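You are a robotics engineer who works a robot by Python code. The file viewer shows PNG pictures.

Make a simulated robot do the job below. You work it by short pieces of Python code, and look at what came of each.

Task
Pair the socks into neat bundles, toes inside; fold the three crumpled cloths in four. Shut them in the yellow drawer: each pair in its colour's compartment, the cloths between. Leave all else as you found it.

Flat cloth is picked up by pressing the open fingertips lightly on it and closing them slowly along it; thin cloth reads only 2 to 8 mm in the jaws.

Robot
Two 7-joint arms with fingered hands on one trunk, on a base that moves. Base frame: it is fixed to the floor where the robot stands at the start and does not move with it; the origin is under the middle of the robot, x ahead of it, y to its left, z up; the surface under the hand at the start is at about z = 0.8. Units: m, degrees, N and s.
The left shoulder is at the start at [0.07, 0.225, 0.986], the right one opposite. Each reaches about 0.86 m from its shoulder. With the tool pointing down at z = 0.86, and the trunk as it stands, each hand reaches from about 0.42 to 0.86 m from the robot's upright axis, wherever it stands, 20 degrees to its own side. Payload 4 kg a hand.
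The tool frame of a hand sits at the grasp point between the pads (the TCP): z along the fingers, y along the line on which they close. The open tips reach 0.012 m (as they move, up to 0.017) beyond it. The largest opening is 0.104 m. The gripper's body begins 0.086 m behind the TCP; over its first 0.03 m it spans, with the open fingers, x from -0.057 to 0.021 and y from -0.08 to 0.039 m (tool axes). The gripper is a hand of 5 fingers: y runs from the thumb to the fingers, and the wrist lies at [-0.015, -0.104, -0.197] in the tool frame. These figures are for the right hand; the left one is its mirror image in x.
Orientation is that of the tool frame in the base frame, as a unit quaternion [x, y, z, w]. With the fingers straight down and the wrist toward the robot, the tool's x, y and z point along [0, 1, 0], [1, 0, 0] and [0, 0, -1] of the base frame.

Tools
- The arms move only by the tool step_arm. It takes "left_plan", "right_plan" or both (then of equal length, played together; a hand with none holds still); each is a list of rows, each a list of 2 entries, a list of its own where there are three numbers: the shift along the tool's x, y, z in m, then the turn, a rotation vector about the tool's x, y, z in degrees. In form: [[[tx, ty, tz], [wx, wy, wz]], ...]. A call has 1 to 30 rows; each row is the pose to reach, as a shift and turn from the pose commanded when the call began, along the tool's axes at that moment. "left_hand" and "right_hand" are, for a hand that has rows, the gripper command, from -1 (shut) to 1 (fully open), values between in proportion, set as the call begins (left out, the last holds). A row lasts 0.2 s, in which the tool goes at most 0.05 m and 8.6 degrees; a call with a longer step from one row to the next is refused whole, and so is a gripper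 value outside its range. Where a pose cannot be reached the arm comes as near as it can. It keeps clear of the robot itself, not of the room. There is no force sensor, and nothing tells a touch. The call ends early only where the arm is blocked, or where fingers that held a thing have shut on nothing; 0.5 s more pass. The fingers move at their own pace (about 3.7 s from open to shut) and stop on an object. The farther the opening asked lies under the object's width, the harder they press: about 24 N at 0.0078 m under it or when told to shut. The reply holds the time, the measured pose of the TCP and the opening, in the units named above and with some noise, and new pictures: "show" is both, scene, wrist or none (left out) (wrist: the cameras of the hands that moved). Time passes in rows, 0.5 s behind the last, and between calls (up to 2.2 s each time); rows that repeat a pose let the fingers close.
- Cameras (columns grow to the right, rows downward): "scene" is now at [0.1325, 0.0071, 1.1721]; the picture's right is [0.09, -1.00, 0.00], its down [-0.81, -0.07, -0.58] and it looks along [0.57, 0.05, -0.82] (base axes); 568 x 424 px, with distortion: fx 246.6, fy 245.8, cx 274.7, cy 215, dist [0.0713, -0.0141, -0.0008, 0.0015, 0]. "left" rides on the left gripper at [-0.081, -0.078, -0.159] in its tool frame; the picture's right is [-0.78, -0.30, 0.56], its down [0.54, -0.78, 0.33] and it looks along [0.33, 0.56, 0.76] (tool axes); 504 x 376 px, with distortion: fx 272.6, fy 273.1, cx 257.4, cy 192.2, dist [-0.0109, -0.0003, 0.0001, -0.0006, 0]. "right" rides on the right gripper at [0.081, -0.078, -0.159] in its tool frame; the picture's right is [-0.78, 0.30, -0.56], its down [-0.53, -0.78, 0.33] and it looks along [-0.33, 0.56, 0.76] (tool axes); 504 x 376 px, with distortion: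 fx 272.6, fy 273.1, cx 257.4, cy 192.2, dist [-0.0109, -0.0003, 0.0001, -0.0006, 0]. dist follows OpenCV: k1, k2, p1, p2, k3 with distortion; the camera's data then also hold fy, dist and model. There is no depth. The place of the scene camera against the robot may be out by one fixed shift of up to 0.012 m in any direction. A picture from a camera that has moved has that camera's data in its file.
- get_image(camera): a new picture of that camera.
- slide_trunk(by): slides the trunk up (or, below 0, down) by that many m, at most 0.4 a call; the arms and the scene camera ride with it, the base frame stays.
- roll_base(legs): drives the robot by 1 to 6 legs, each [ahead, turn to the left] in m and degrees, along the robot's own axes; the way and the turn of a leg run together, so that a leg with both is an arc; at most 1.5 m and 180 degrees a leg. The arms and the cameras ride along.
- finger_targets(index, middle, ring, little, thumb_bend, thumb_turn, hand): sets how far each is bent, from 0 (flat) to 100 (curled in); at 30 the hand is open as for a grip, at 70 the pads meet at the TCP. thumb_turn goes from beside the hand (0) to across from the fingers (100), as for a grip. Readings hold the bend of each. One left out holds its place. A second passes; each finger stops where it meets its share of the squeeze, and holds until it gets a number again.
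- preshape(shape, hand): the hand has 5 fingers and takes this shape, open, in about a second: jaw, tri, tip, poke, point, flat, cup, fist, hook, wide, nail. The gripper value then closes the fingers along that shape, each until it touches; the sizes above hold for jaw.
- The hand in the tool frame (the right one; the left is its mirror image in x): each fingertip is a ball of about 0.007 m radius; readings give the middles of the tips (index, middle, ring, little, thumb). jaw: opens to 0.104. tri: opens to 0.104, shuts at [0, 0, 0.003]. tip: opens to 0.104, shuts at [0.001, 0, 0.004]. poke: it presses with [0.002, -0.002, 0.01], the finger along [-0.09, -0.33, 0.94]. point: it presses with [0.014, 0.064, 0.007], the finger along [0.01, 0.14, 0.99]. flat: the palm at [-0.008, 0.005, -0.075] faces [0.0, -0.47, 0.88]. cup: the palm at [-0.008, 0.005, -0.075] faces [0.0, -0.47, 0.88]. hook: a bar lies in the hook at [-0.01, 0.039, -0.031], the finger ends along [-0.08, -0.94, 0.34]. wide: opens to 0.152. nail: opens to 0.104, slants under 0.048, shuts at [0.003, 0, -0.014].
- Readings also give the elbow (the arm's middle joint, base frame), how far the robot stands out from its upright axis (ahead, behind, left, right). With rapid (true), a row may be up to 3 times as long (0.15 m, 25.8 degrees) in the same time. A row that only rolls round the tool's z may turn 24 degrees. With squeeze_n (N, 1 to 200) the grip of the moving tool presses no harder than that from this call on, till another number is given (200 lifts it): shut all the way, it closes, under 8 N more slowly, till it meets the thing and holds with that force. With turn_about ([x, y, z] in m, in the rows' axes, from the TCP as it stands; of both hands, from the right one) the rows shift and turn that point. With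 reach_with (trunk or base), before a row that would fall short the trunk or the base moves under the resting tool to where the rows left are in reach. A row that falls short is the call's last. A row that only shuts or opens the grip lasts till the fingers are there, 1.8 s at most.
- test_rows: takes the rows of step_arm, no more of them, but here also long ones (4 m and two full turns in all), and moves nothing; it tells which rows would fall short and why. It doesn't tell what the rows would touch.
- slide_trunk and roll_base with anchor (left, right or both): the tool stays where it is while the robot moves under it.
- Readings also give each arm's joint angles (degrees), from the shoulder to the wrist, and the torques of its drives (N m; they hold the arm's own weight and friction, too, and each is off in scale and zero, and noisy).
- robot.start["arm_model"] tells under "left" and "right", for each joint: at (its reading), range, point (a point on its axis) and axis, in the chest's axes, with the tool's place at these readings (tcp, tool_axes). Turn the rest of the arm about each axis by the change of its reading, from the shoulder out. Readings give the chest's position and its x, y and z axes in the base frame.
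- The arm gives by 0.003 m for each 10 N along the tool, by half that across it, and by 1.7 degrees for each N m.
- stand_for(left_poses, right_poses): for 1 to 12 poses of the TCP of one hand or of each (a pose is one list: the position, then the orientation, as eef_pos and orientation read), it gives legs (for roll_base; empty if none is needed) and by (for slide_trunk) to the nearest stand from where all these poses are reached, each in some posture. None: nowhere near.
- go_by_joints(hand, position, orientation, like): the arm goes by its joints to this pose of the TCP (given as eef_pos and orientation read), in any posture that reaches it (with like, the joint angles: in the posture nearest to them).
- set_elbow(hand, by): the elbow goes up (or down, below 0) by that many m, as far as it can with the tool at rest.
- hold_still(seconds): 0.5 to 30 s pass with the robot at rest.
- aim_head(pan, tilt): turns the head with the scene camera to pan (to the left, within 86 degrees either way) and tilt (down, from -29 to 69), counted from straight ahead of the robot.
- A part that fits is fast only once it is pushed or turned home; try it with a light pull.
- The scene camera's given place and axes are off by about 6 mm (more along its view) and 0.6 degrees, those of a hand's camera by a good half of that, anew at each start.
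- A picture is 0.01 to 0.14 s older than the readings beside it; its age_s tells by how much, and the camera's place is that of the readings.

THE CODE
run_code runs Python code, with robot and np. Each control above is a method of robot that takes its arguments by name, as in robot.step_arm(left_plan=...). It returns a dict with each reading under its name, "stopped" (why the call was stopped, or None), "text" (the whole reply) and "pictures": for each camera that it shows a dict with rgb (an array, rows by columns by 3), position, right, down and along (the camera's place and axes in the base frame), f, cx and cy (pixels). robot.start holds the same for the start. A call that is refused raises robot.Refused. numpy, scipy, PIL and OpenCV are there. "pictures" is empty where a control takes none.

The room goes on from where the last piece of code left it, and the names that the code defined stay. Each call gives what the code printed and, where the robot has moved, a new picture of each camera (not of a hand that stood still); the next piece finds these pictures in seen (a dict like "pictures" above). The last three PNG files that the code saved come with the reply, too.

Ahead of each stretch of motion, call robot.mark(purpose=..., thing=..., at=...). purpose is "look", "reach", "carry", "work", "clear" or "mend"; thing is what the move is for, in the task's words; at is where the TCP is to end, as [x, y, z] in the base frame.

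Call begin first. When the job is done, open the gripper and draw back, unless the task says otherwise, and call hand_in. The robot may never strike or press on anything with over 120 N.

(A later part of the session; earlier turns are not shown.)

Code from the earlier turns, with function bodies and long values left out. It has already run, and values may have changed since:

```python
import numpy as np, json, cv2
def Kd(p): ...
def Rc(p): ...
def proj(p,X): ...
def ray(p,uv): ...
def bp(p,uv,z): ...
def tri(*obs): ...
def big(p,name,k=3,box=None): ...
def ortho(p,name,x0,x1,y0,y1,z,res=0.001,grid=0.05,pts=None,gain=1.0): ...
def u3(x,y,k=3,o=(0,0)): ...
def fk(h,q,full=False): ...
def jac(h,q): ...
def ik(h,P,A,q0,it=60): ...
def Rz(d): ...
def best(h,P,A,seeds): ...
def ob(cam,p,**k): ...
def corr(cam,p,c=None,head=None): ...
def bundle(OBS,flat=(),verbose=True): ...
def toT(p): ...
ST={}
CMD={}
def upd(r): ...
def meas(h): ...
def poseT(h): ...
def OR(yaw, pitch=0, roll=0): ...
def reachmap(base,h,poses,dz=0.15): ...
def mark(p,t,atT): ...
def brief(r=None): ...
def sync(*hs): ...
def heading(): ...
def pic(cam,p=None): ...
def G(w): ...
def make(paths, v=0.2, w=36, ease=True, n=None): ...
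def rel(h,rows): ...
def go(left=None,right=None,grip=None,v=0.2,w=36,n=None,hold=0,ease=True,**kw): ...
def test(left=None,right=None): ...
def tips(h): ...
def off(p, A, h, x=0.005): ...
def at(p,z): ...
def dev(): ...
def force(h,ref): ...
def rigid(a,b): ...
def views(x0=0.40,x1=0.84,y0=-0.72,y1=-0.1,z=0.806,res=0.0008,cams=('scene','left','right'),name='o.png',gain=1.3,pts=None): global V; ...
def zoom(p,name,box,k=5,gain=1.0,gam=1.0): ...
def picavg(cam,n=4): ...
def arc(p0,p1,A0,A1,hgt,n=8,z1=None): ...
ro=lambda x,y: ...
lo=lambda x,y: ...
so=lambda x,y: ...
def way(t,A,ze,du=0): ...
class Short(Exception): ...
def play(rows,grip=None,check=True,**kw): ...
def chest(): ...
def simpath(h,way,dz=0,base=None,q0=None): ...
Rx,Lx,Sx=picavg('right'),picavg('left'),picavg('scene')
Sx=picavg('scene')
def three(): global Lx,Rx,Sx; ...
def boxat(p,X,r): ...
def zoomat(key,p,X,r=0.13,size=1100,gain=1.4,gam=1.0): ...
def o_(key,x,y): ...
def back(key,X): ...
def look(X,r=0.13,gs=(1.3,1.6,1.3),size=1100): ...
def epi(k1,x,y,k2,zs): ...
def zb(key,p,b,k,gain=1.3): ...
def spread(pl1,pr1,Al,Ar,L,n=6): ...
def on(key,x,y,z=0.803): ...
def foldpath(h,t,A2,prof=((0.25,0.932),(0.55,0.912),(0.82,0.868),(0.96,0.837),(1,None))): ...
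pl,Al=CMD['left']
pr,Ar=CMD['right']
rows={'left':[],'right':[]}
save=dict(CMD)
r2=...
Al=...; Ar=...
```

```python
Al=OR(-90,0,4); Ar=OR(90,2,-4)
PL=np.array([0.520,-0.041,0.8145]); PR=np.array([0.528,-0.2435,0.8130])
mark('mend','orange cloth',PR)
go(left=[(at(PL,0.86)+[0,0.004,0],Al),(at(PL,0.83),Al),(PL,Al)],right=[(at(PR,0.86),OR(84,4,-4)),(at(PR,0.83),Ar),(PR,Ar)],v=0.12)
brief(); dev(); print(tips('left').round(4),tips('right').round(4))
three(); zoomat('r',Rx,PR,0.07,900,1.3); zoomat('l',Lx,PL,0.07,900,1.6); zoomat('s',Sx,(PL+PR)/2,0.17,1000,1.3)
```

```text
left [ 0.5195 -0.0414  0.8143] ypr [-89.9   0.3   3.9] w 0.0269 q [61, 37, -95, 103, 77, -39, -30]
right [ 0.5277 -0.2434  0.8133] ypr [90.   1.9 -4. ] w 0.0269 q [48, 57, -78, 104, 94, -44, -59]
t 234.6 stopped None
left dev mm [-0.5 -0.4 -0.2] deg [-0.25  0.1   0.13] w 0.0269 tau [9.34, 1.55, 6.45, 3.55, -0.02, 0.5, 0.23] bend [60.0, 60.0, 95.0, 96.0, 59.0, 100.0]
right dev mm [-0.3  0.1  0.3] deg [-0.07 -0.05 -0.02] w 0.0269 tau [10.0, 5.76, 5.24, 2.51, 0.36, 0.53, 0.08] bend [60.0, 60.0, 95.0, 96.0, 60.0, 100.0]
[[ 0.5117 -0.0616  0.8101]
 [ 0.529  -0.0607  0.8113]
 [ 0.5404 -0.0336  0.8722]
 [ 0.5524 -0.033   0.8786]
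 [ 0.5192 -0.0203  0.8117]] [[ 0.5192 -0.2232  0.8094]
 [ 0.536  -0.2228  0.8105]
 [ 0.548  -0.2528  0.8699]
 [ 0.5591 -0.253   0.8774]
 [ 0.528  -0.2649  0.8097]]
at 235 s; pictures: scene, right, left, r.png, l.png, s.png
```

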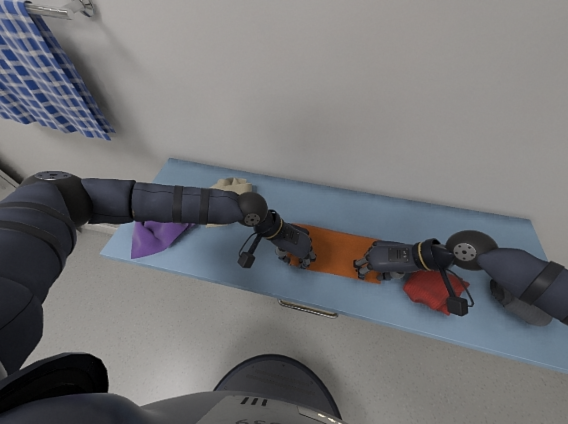

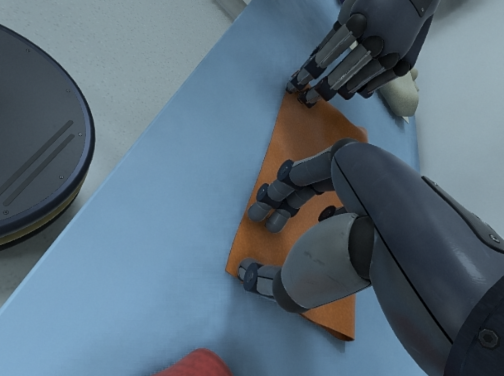

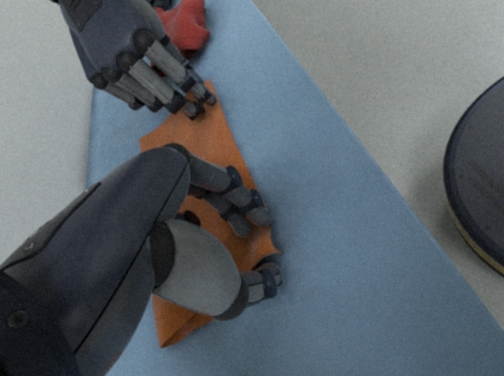

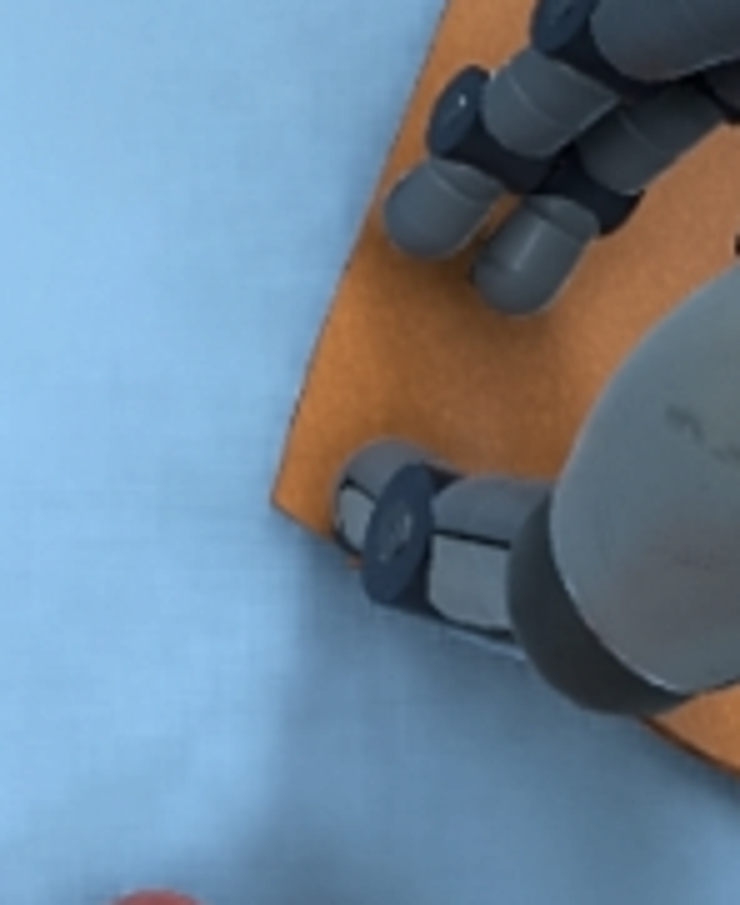

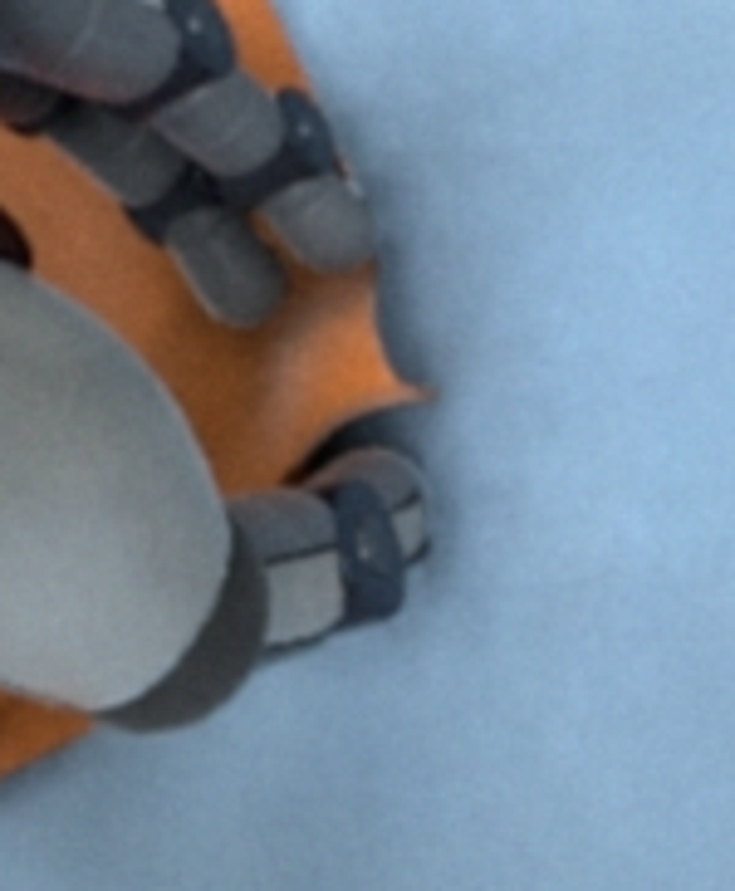

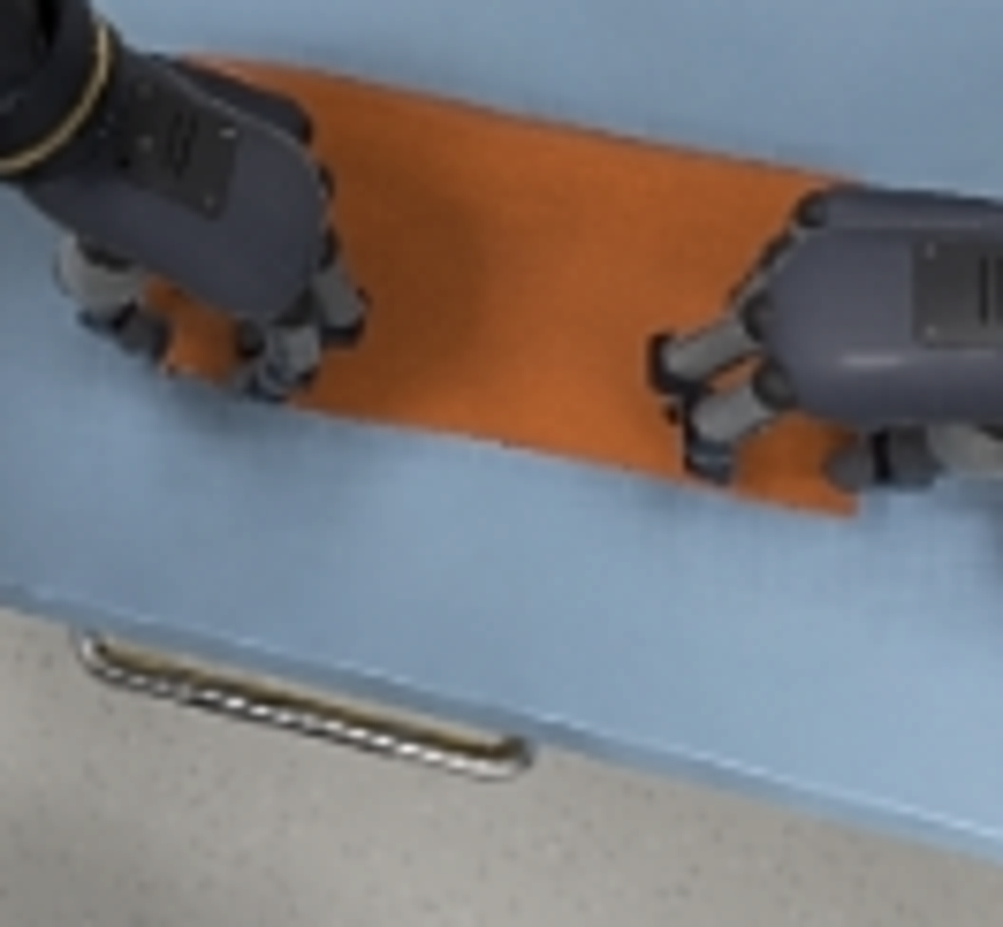

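```python
pl,Al=CMD['left']; pr,Ar=CMD['right']
rows={'left':[(pl+np.array([0,-0.0008,-0.0001])*min(k,5),Al) for k in range(1,8)],'right':[(pr+np.array([0,0.002*min(k,5),-0.0008]),Ar) for k in range(1,8)]}
play(rows,{'left':0,'right':0},squeeze_n=8)
dev()
pl,Al=CMD['left']; pr,Ar=CMD['right']
mark('mend','orange cloth',(0.56,-0.24,0.885))
go(left=[(pl+[0.004,0.002,0.025],Al),((0.552,-0.040,0.882),OR(-90,0,8))],right=[(pr+[0.004,-0.002,0.025],Ar),((0.558,-0.243,0.882),OR(90,2,-8))],v=0.12)
brief()
look(np.array([0.58,-0.145,0.84]),0.17)
```

```text
left dev mm [ 0.1 -0.3  0.2] deg [-0.15 -0.02  0.13] w 0.0 tau [8.59, 1.37, 5.59, 2.43, -0.07, 0.24, 0.23] bend [70.0, 71.0, 100.0, 100.0, 70.0, 100.0]
right dev mm [0.1 0.7 1.3] deg [-0.08 -0.16 -0.02] w 0.0 tau [9.61, 5.07, 4.44, 1.6, 0.2, 0.25, 0.01] bend [71.0, 70.0, 100.0, 100.0, 70.0, 100.0]
left [ 0.5523 -0.0417  0.8824] ypr [-89.8   0.2   8.1] w 0.0 q [68, 38, -90, 106, 78, -44, -29]
right [ 0.5582 -0.2422  0.8832] ypr [90.1  2.2 -8. ] w 0.0 q [54, 59, -74, 108, 94, -48, -55]
t 238.7 stopped None
at 239 s; pictures: scene, right, left, r.png, l.png, s.png
```

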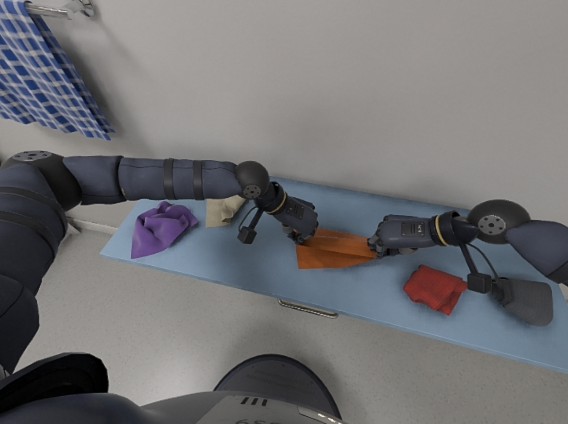

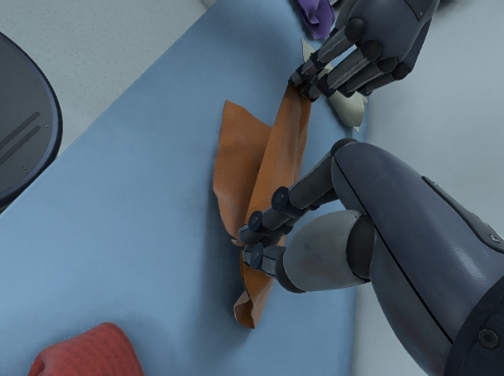

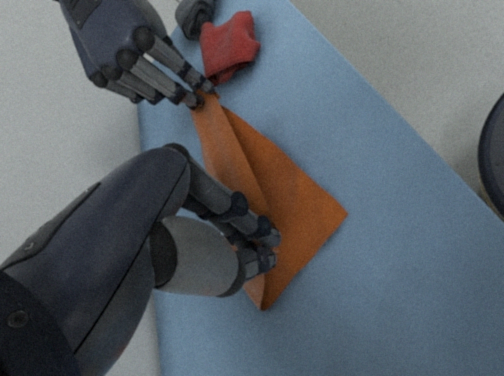

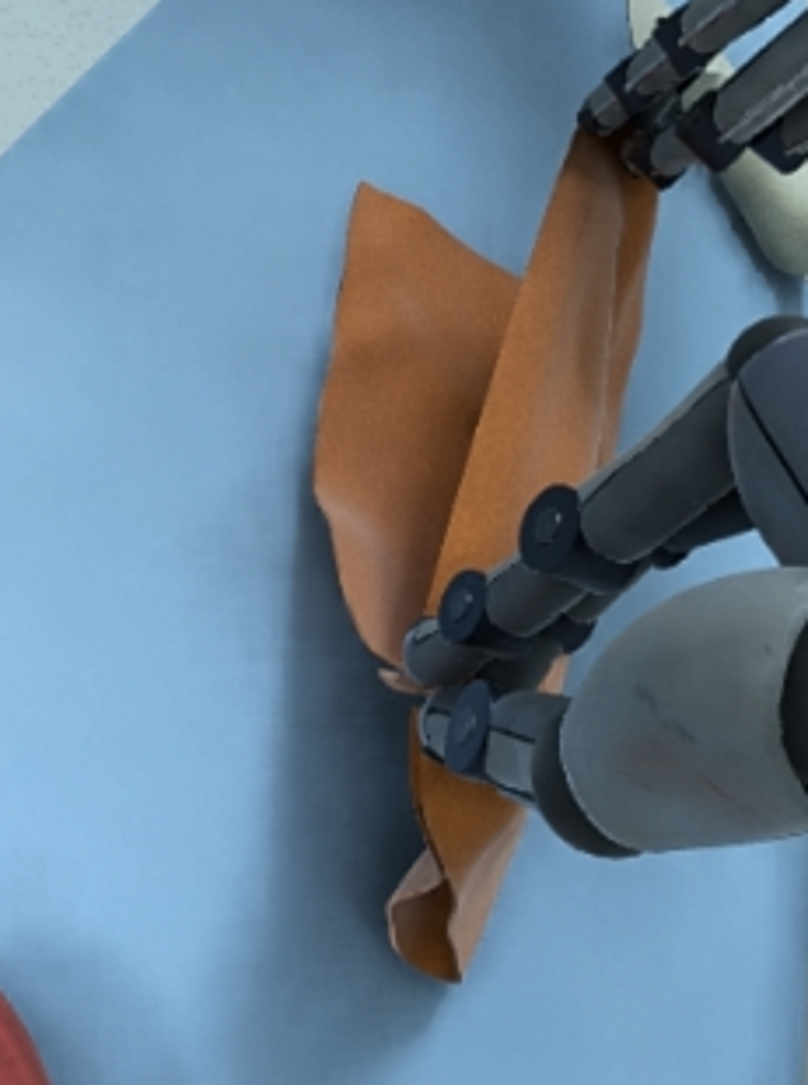

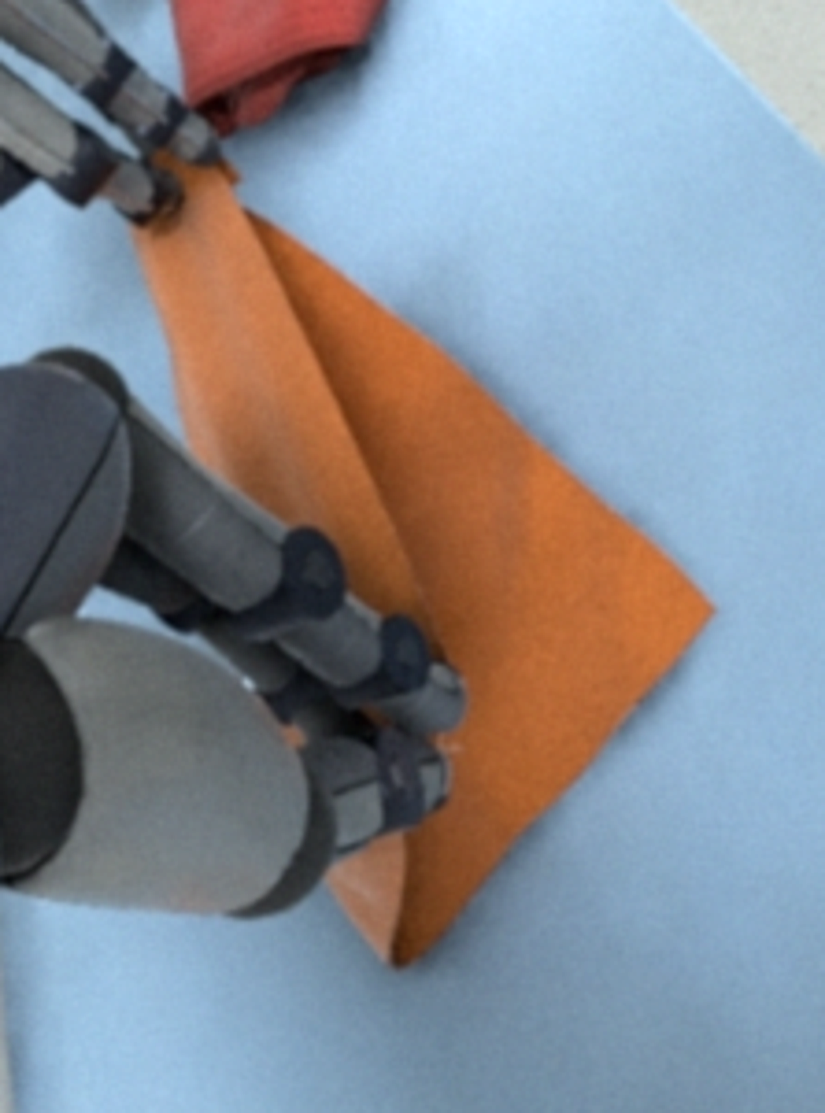

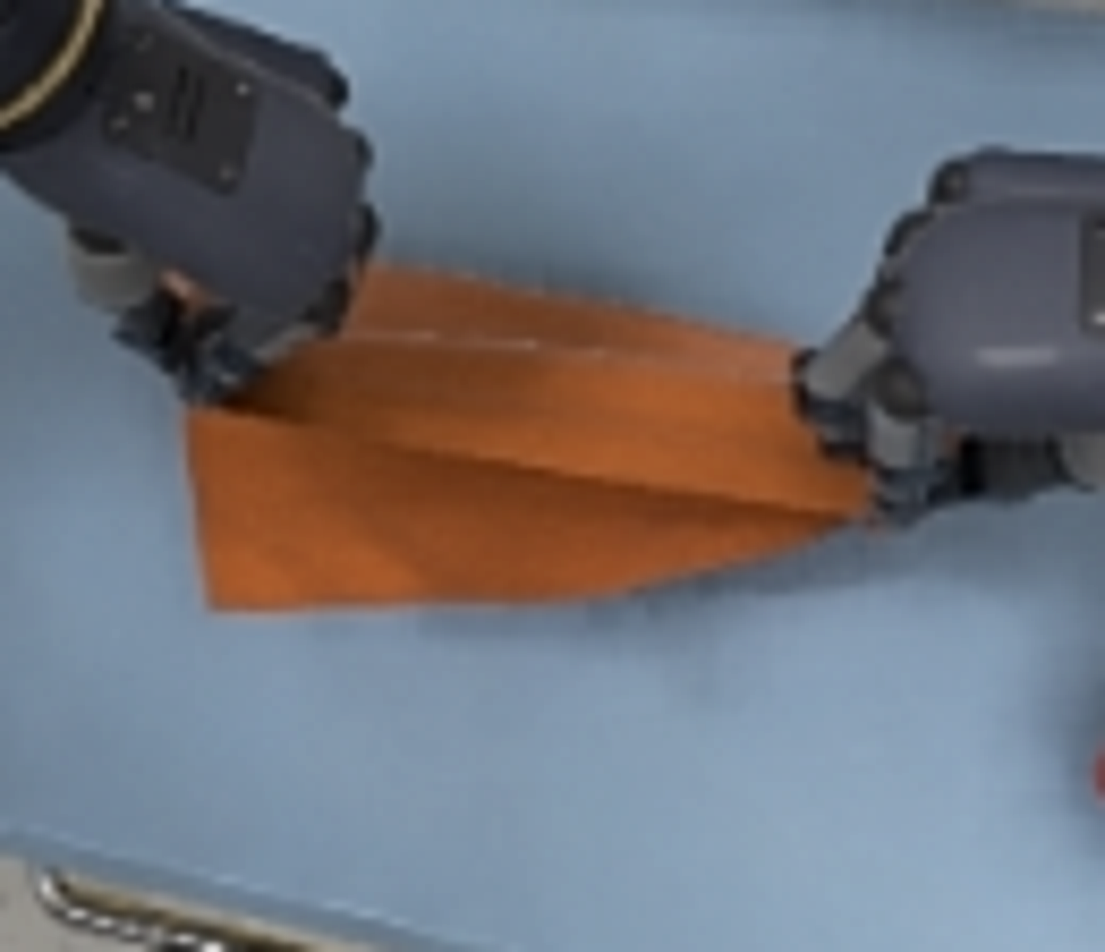

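```python
p=CMD['right'][0]
Rx=picavg('right',4); Lx=picavg('left',12); Sx=picavg('scene',6)
zoomat('r',Rx,p,0.04,900,1.5); zoomat('l',Lx,p,0.05,900,1.7); zoomat('s',Sx,p,0.06,900,1.5)
print(tips('right').round(4))
for k in 'rls': print(k,back(k,tips('right')[[0,1,4]]))
```

```text
[[ 0.5498 -0.2408  0.8779]
 [ 0.5658 -0.2369  0.8792]
 [ 0.5738 -0.25    0.9521]
 [ 0.5857 -0.2508  0.9579]
 [ 0.5591 -0.2511  0.8791]]
r [[292. 338.]
 [454. 393.]
 [346. 509.]]
l [[463. 461.]
 [343. 621.]
 [361. 467.]]
s [[435. 434.]
 [409. 325.]
 [514. 389.]]
at 239 s; pictures: r.png, l.png, s.png
```

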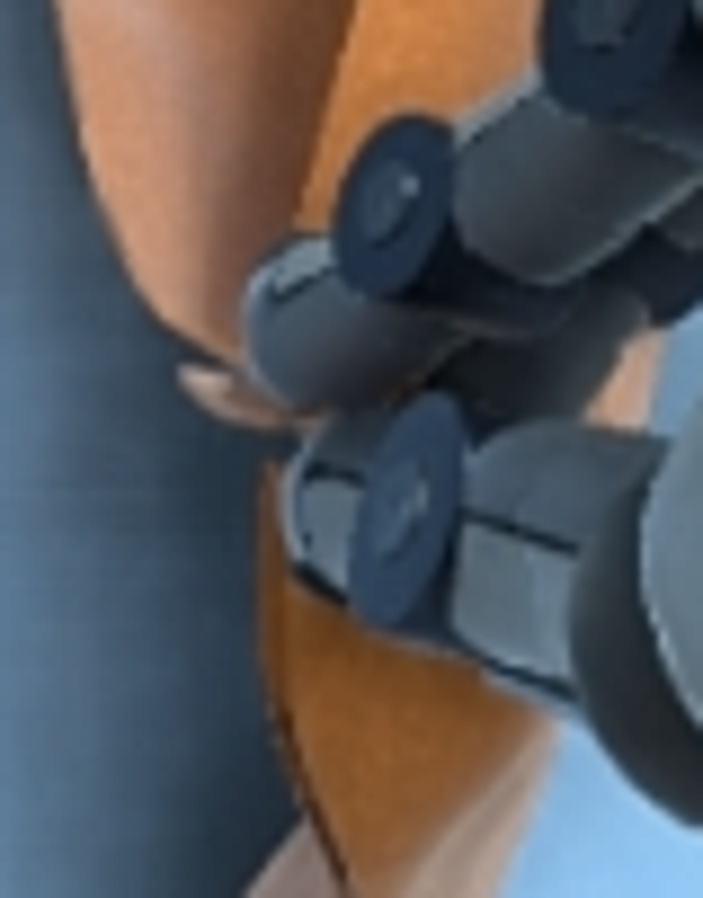

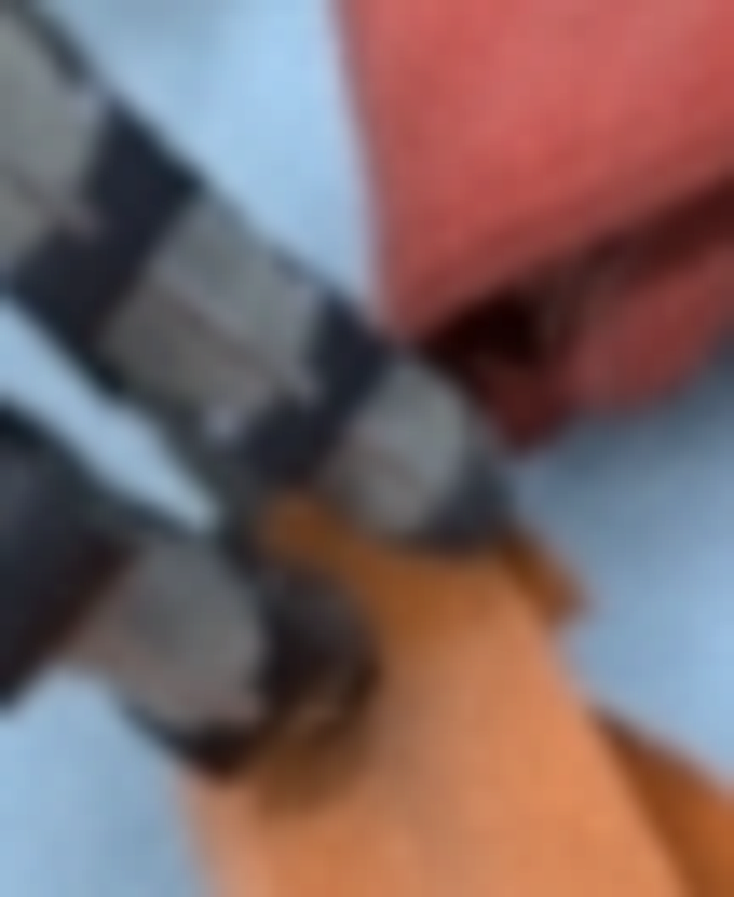

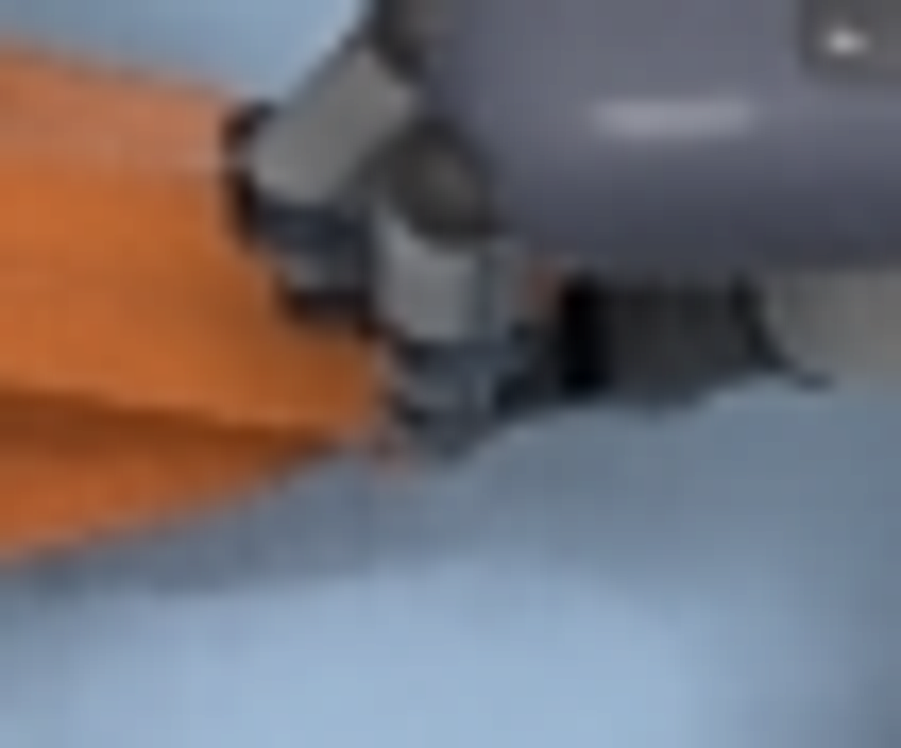

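```python
look(np.array([0.58,-0.145,0.84]),0.17)
print('lower left',tri(o_('l',716,610),o_('r',362,184),o_('s',208,610)))
print('fold left',on('l',398,968,0.805))
epi('r',460,981,'ls',[0.805,0.81,0.82])
epi('r',316,490,'ls',[0.803,0.81,0.82])
print(on('s',380,262,0.81),on('s',600,300,0.81),on('s',790,345,0.81))
```

```text
lower left (array([ 0.508 , -0.0579,  0.8024]), [0.0003, 0.0006, 0.0008])
fold left [ 0.62998367 -0.02094788  0.805     ]
[ 0.644 -0.275  0.805] [('l', [188.0, 357.0]), ('s', [926.0, 382.0])]
[ 0.64  -0.276  0.81 ] [('l', [184.0, 343.0]), ('s', [936.0, 386.0])]
[ 0.631 -0.278  0.82 ] [('l', [176.0, 315.0]), ('s', [955.0, 395.0])]
[ 0.543 -0.172  0.803] [('l', [449.0, 372.0]), ('s', [587.0, 588.0])]
[ 0.54  -0.177  0.81 ] [('l', [436.0, 347.0]), ('s', [607.0, 591.0])]
[ 0.536 -0.184  0.82 ] [('l', [418.0, 311.0]), ('s', [637.0, 594.0])]
[ 0.64461534 -0.09257138  0.81      ] [ 0.64713519 -0.16727491  0.81      ] [ 0.64439291 -0.22981672  0.81      ]
at 239 s; pictures: r.png, l.png, s.png
```

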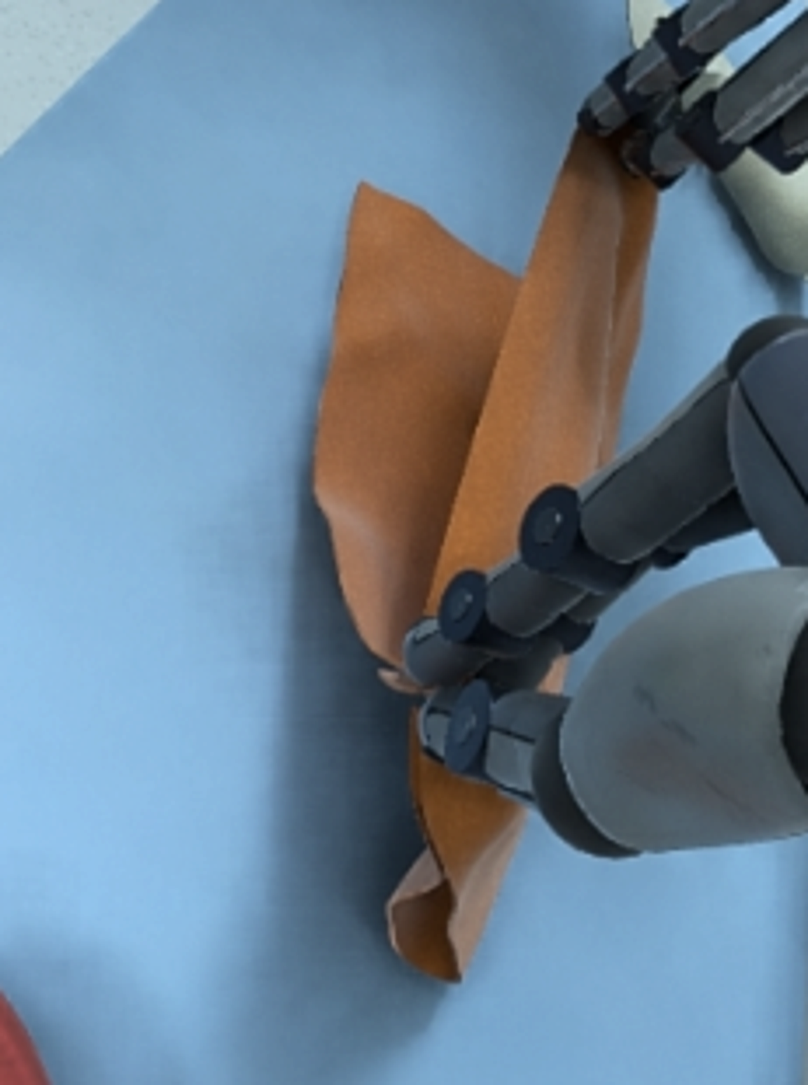

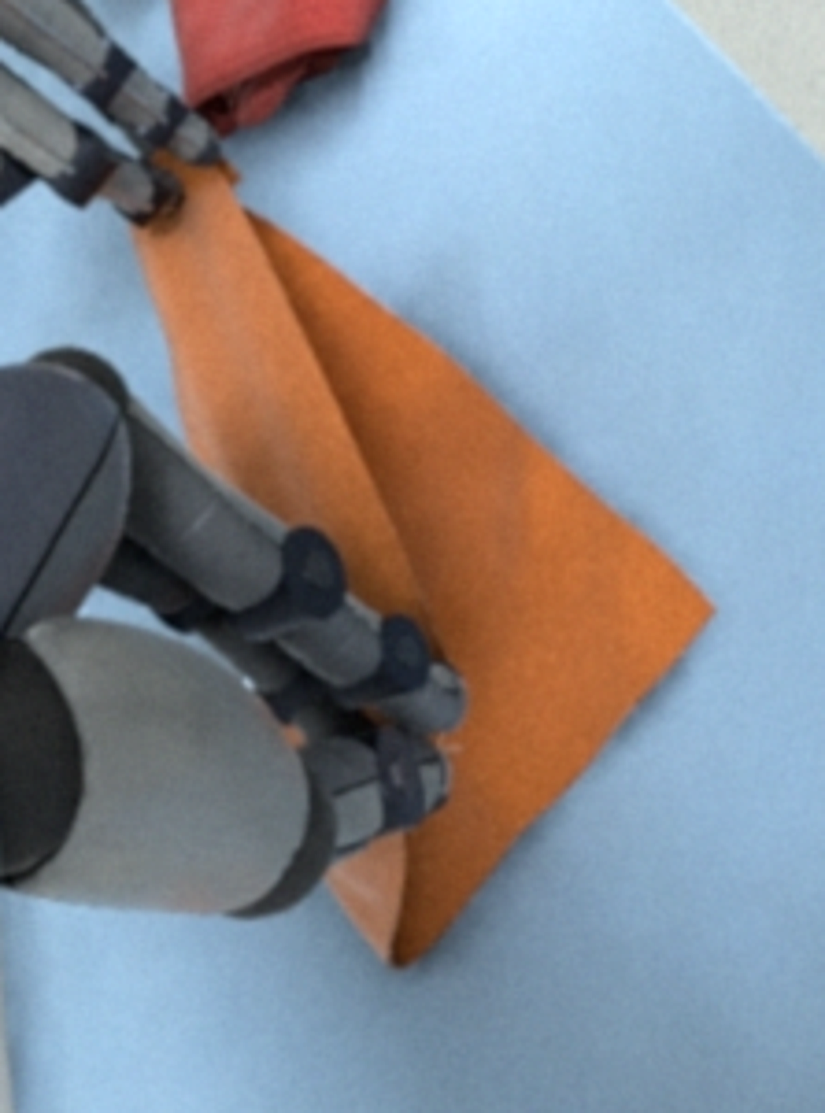

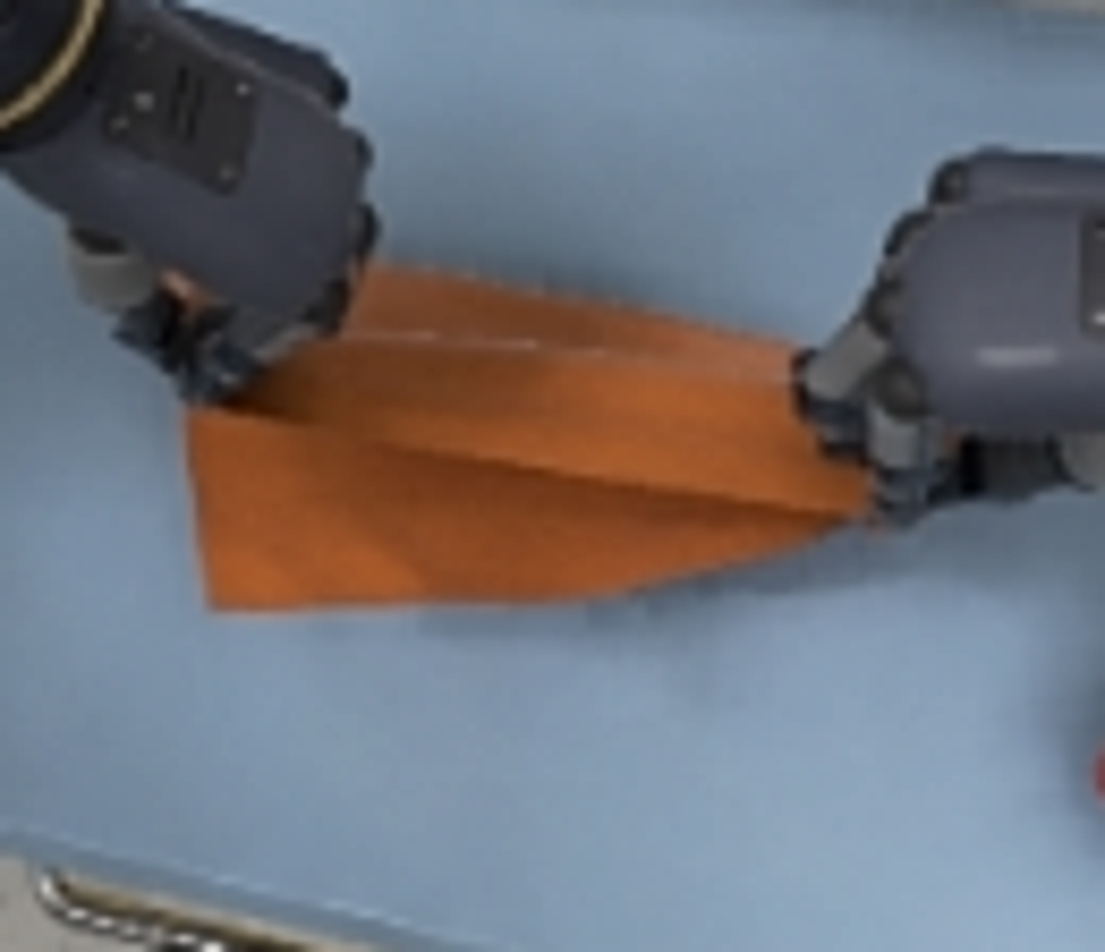

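```python
Al=OR(-90,0,20); Ar=OR(90,2,-20)
wl=[((0.552,-0.040,0.97),OR(-90,0,14)),((0.550,-0.040,1.075),Al)]; wr=[((0.556,-0.243,0.97),OR(90,2,-14)),((0.553,-0.243,1.075),Ar)]
test(left=wl,right=wr); print(simpath('right',wr+[((0.69,-0.243,0.93),OR(90,2,-20))]),simpath('left',wl+[((0.69,-0.04,0.93),OR(-90,0,20))]))
mark('mend','orange cloth',wr[-1][0])
go(left=wl,right=wr,v=0.17)
brief()
look(np.array([0.55,-0.145,0.98]),0.18)
```

```text
every row is in reach
left fingertips at the last pose, as now bent (base frame): [[0.537, 0.091, 1.068], [0.554, 0.096, 1.074], [0.543, 0.099, 1.145], [0.552, 0.103, 1.154], [0.543, 0.103, 1.071]]
right fingertips at the last pose, as now bent (base frame): [[0.588, -0.103, 1.068], [0.603, -0.095, 1.073], [0.598, -0.109, 1.145], [0.608, -0.108, 1.153], [0.599, -0.11, 1.071]]
[(0, [61, 65, -70, 119, 93, -52, -47]), (0, [71, 68, -63, 125, 97, -59, -41]), (0, [61, 49, -70, 90, 96, -51, -66])] [(0, [76, 41, -87, 116, 77, -50, -21]), (0, [86, 43, -80, 122, 82, -57, -16]), (0, [73, 31, -86, 86, 86, -44, -47])]
left [ 0.5501 -0.0412  1.0748] ypr [-90.3   0.2  19.9] w 0.0 q [87, 42, -81, 122, 83, -57, -17]
right [ 0.553  -0.2423  1.0756] ypr [ 90.3   2.1 -20.1] w 0.0 q [73, 68, -65, 125, 98, -58, -41]
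t 240.7 stopped None
at 242 s; pictures: scene, right, left, r.png, l.png, s.png
```

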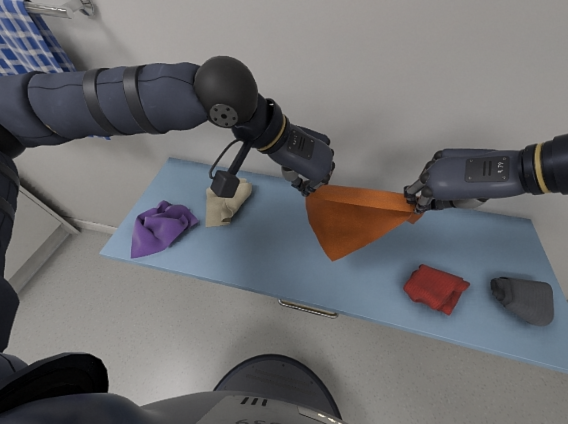

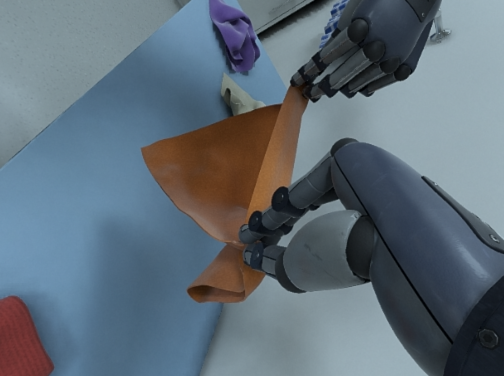

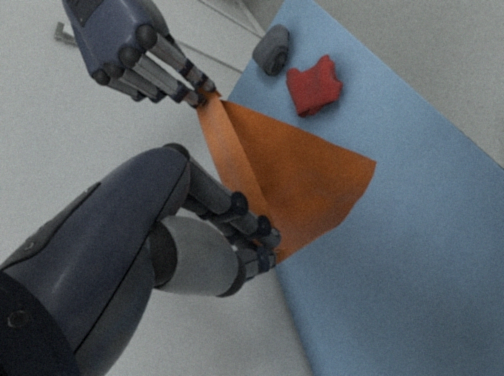

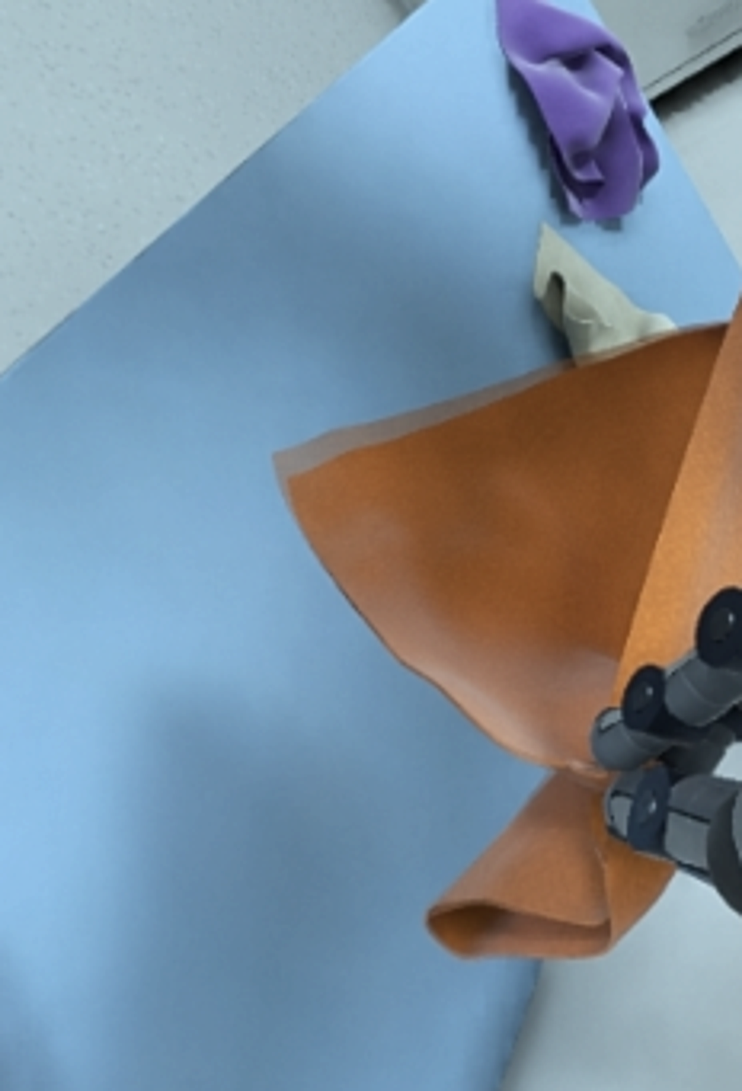

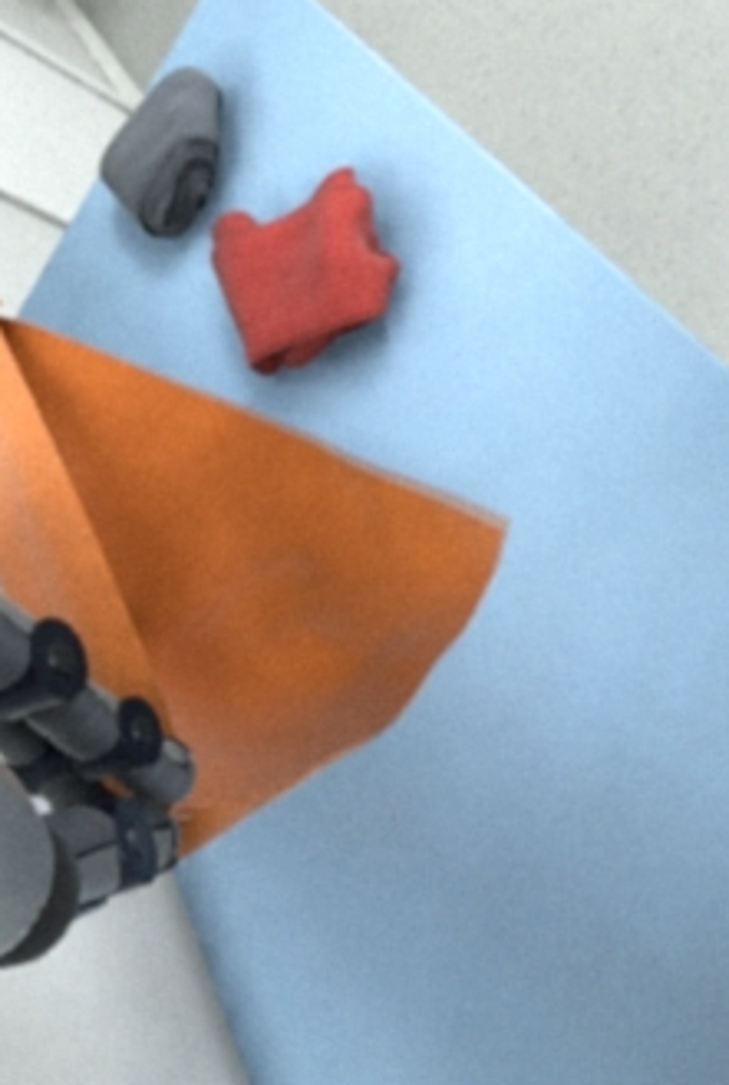

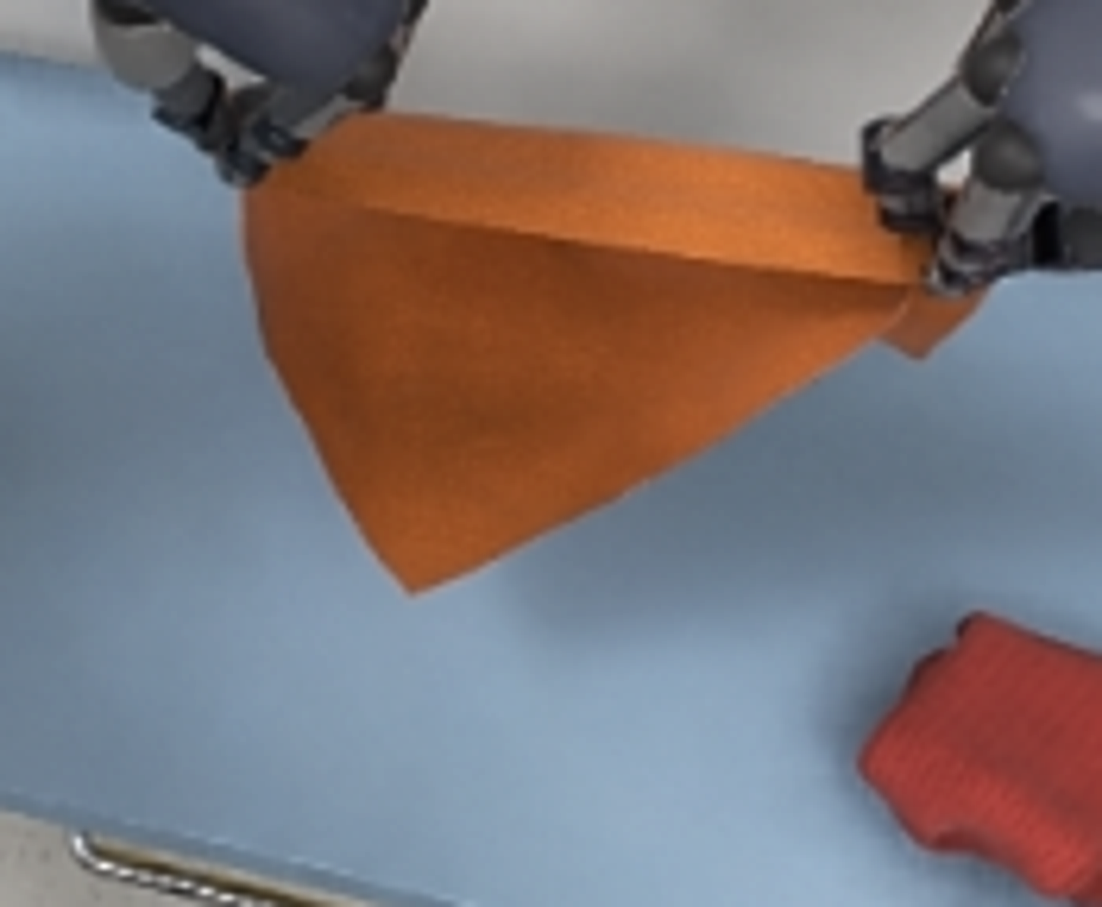

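```python
mark('mend','orange cloth',CMD['right'][0])
r=upd(robot.finger_targets(hand='right',middle=63,index=72))
dev(); print(np.array(ST['right_fingertips']).round(4))
look(np.array([0.55,-0.145,0.98]),0.18)
```

```text
left dev mm [ 0.4  0.1 -1.3] deg [-0.08  0.29 -0.14] w 0.0 tau [9.64, 0.61, 7.07, 0.1, -0.21, 0.59, 0.22] bend [70.0, 71.0, 100.0, 100.0, 70.0, 100.0]
right dev mm [ 0.2 -0.1 -0.3] deg [-0.04  0.04  0.11] w 0.0 tau [10.33, 2.17, 5.82, -0.95, 0.15, 0.82, 0.09] bend [58.0, 61.0, 100.0, 100.0, 73.0, 100.0]
[[ 0.0093  0.0143  0.0068]
 [-0.0107  0.0163  0.0064]
 [-0.0251 -0.0051 -0.0663]
 [-0.0377 -0.0057 -0.0704]
 [ 0.0002  0.0049 -0.0006]]
at 246 s; pictures: scene, r.png, l.png, s.png
```

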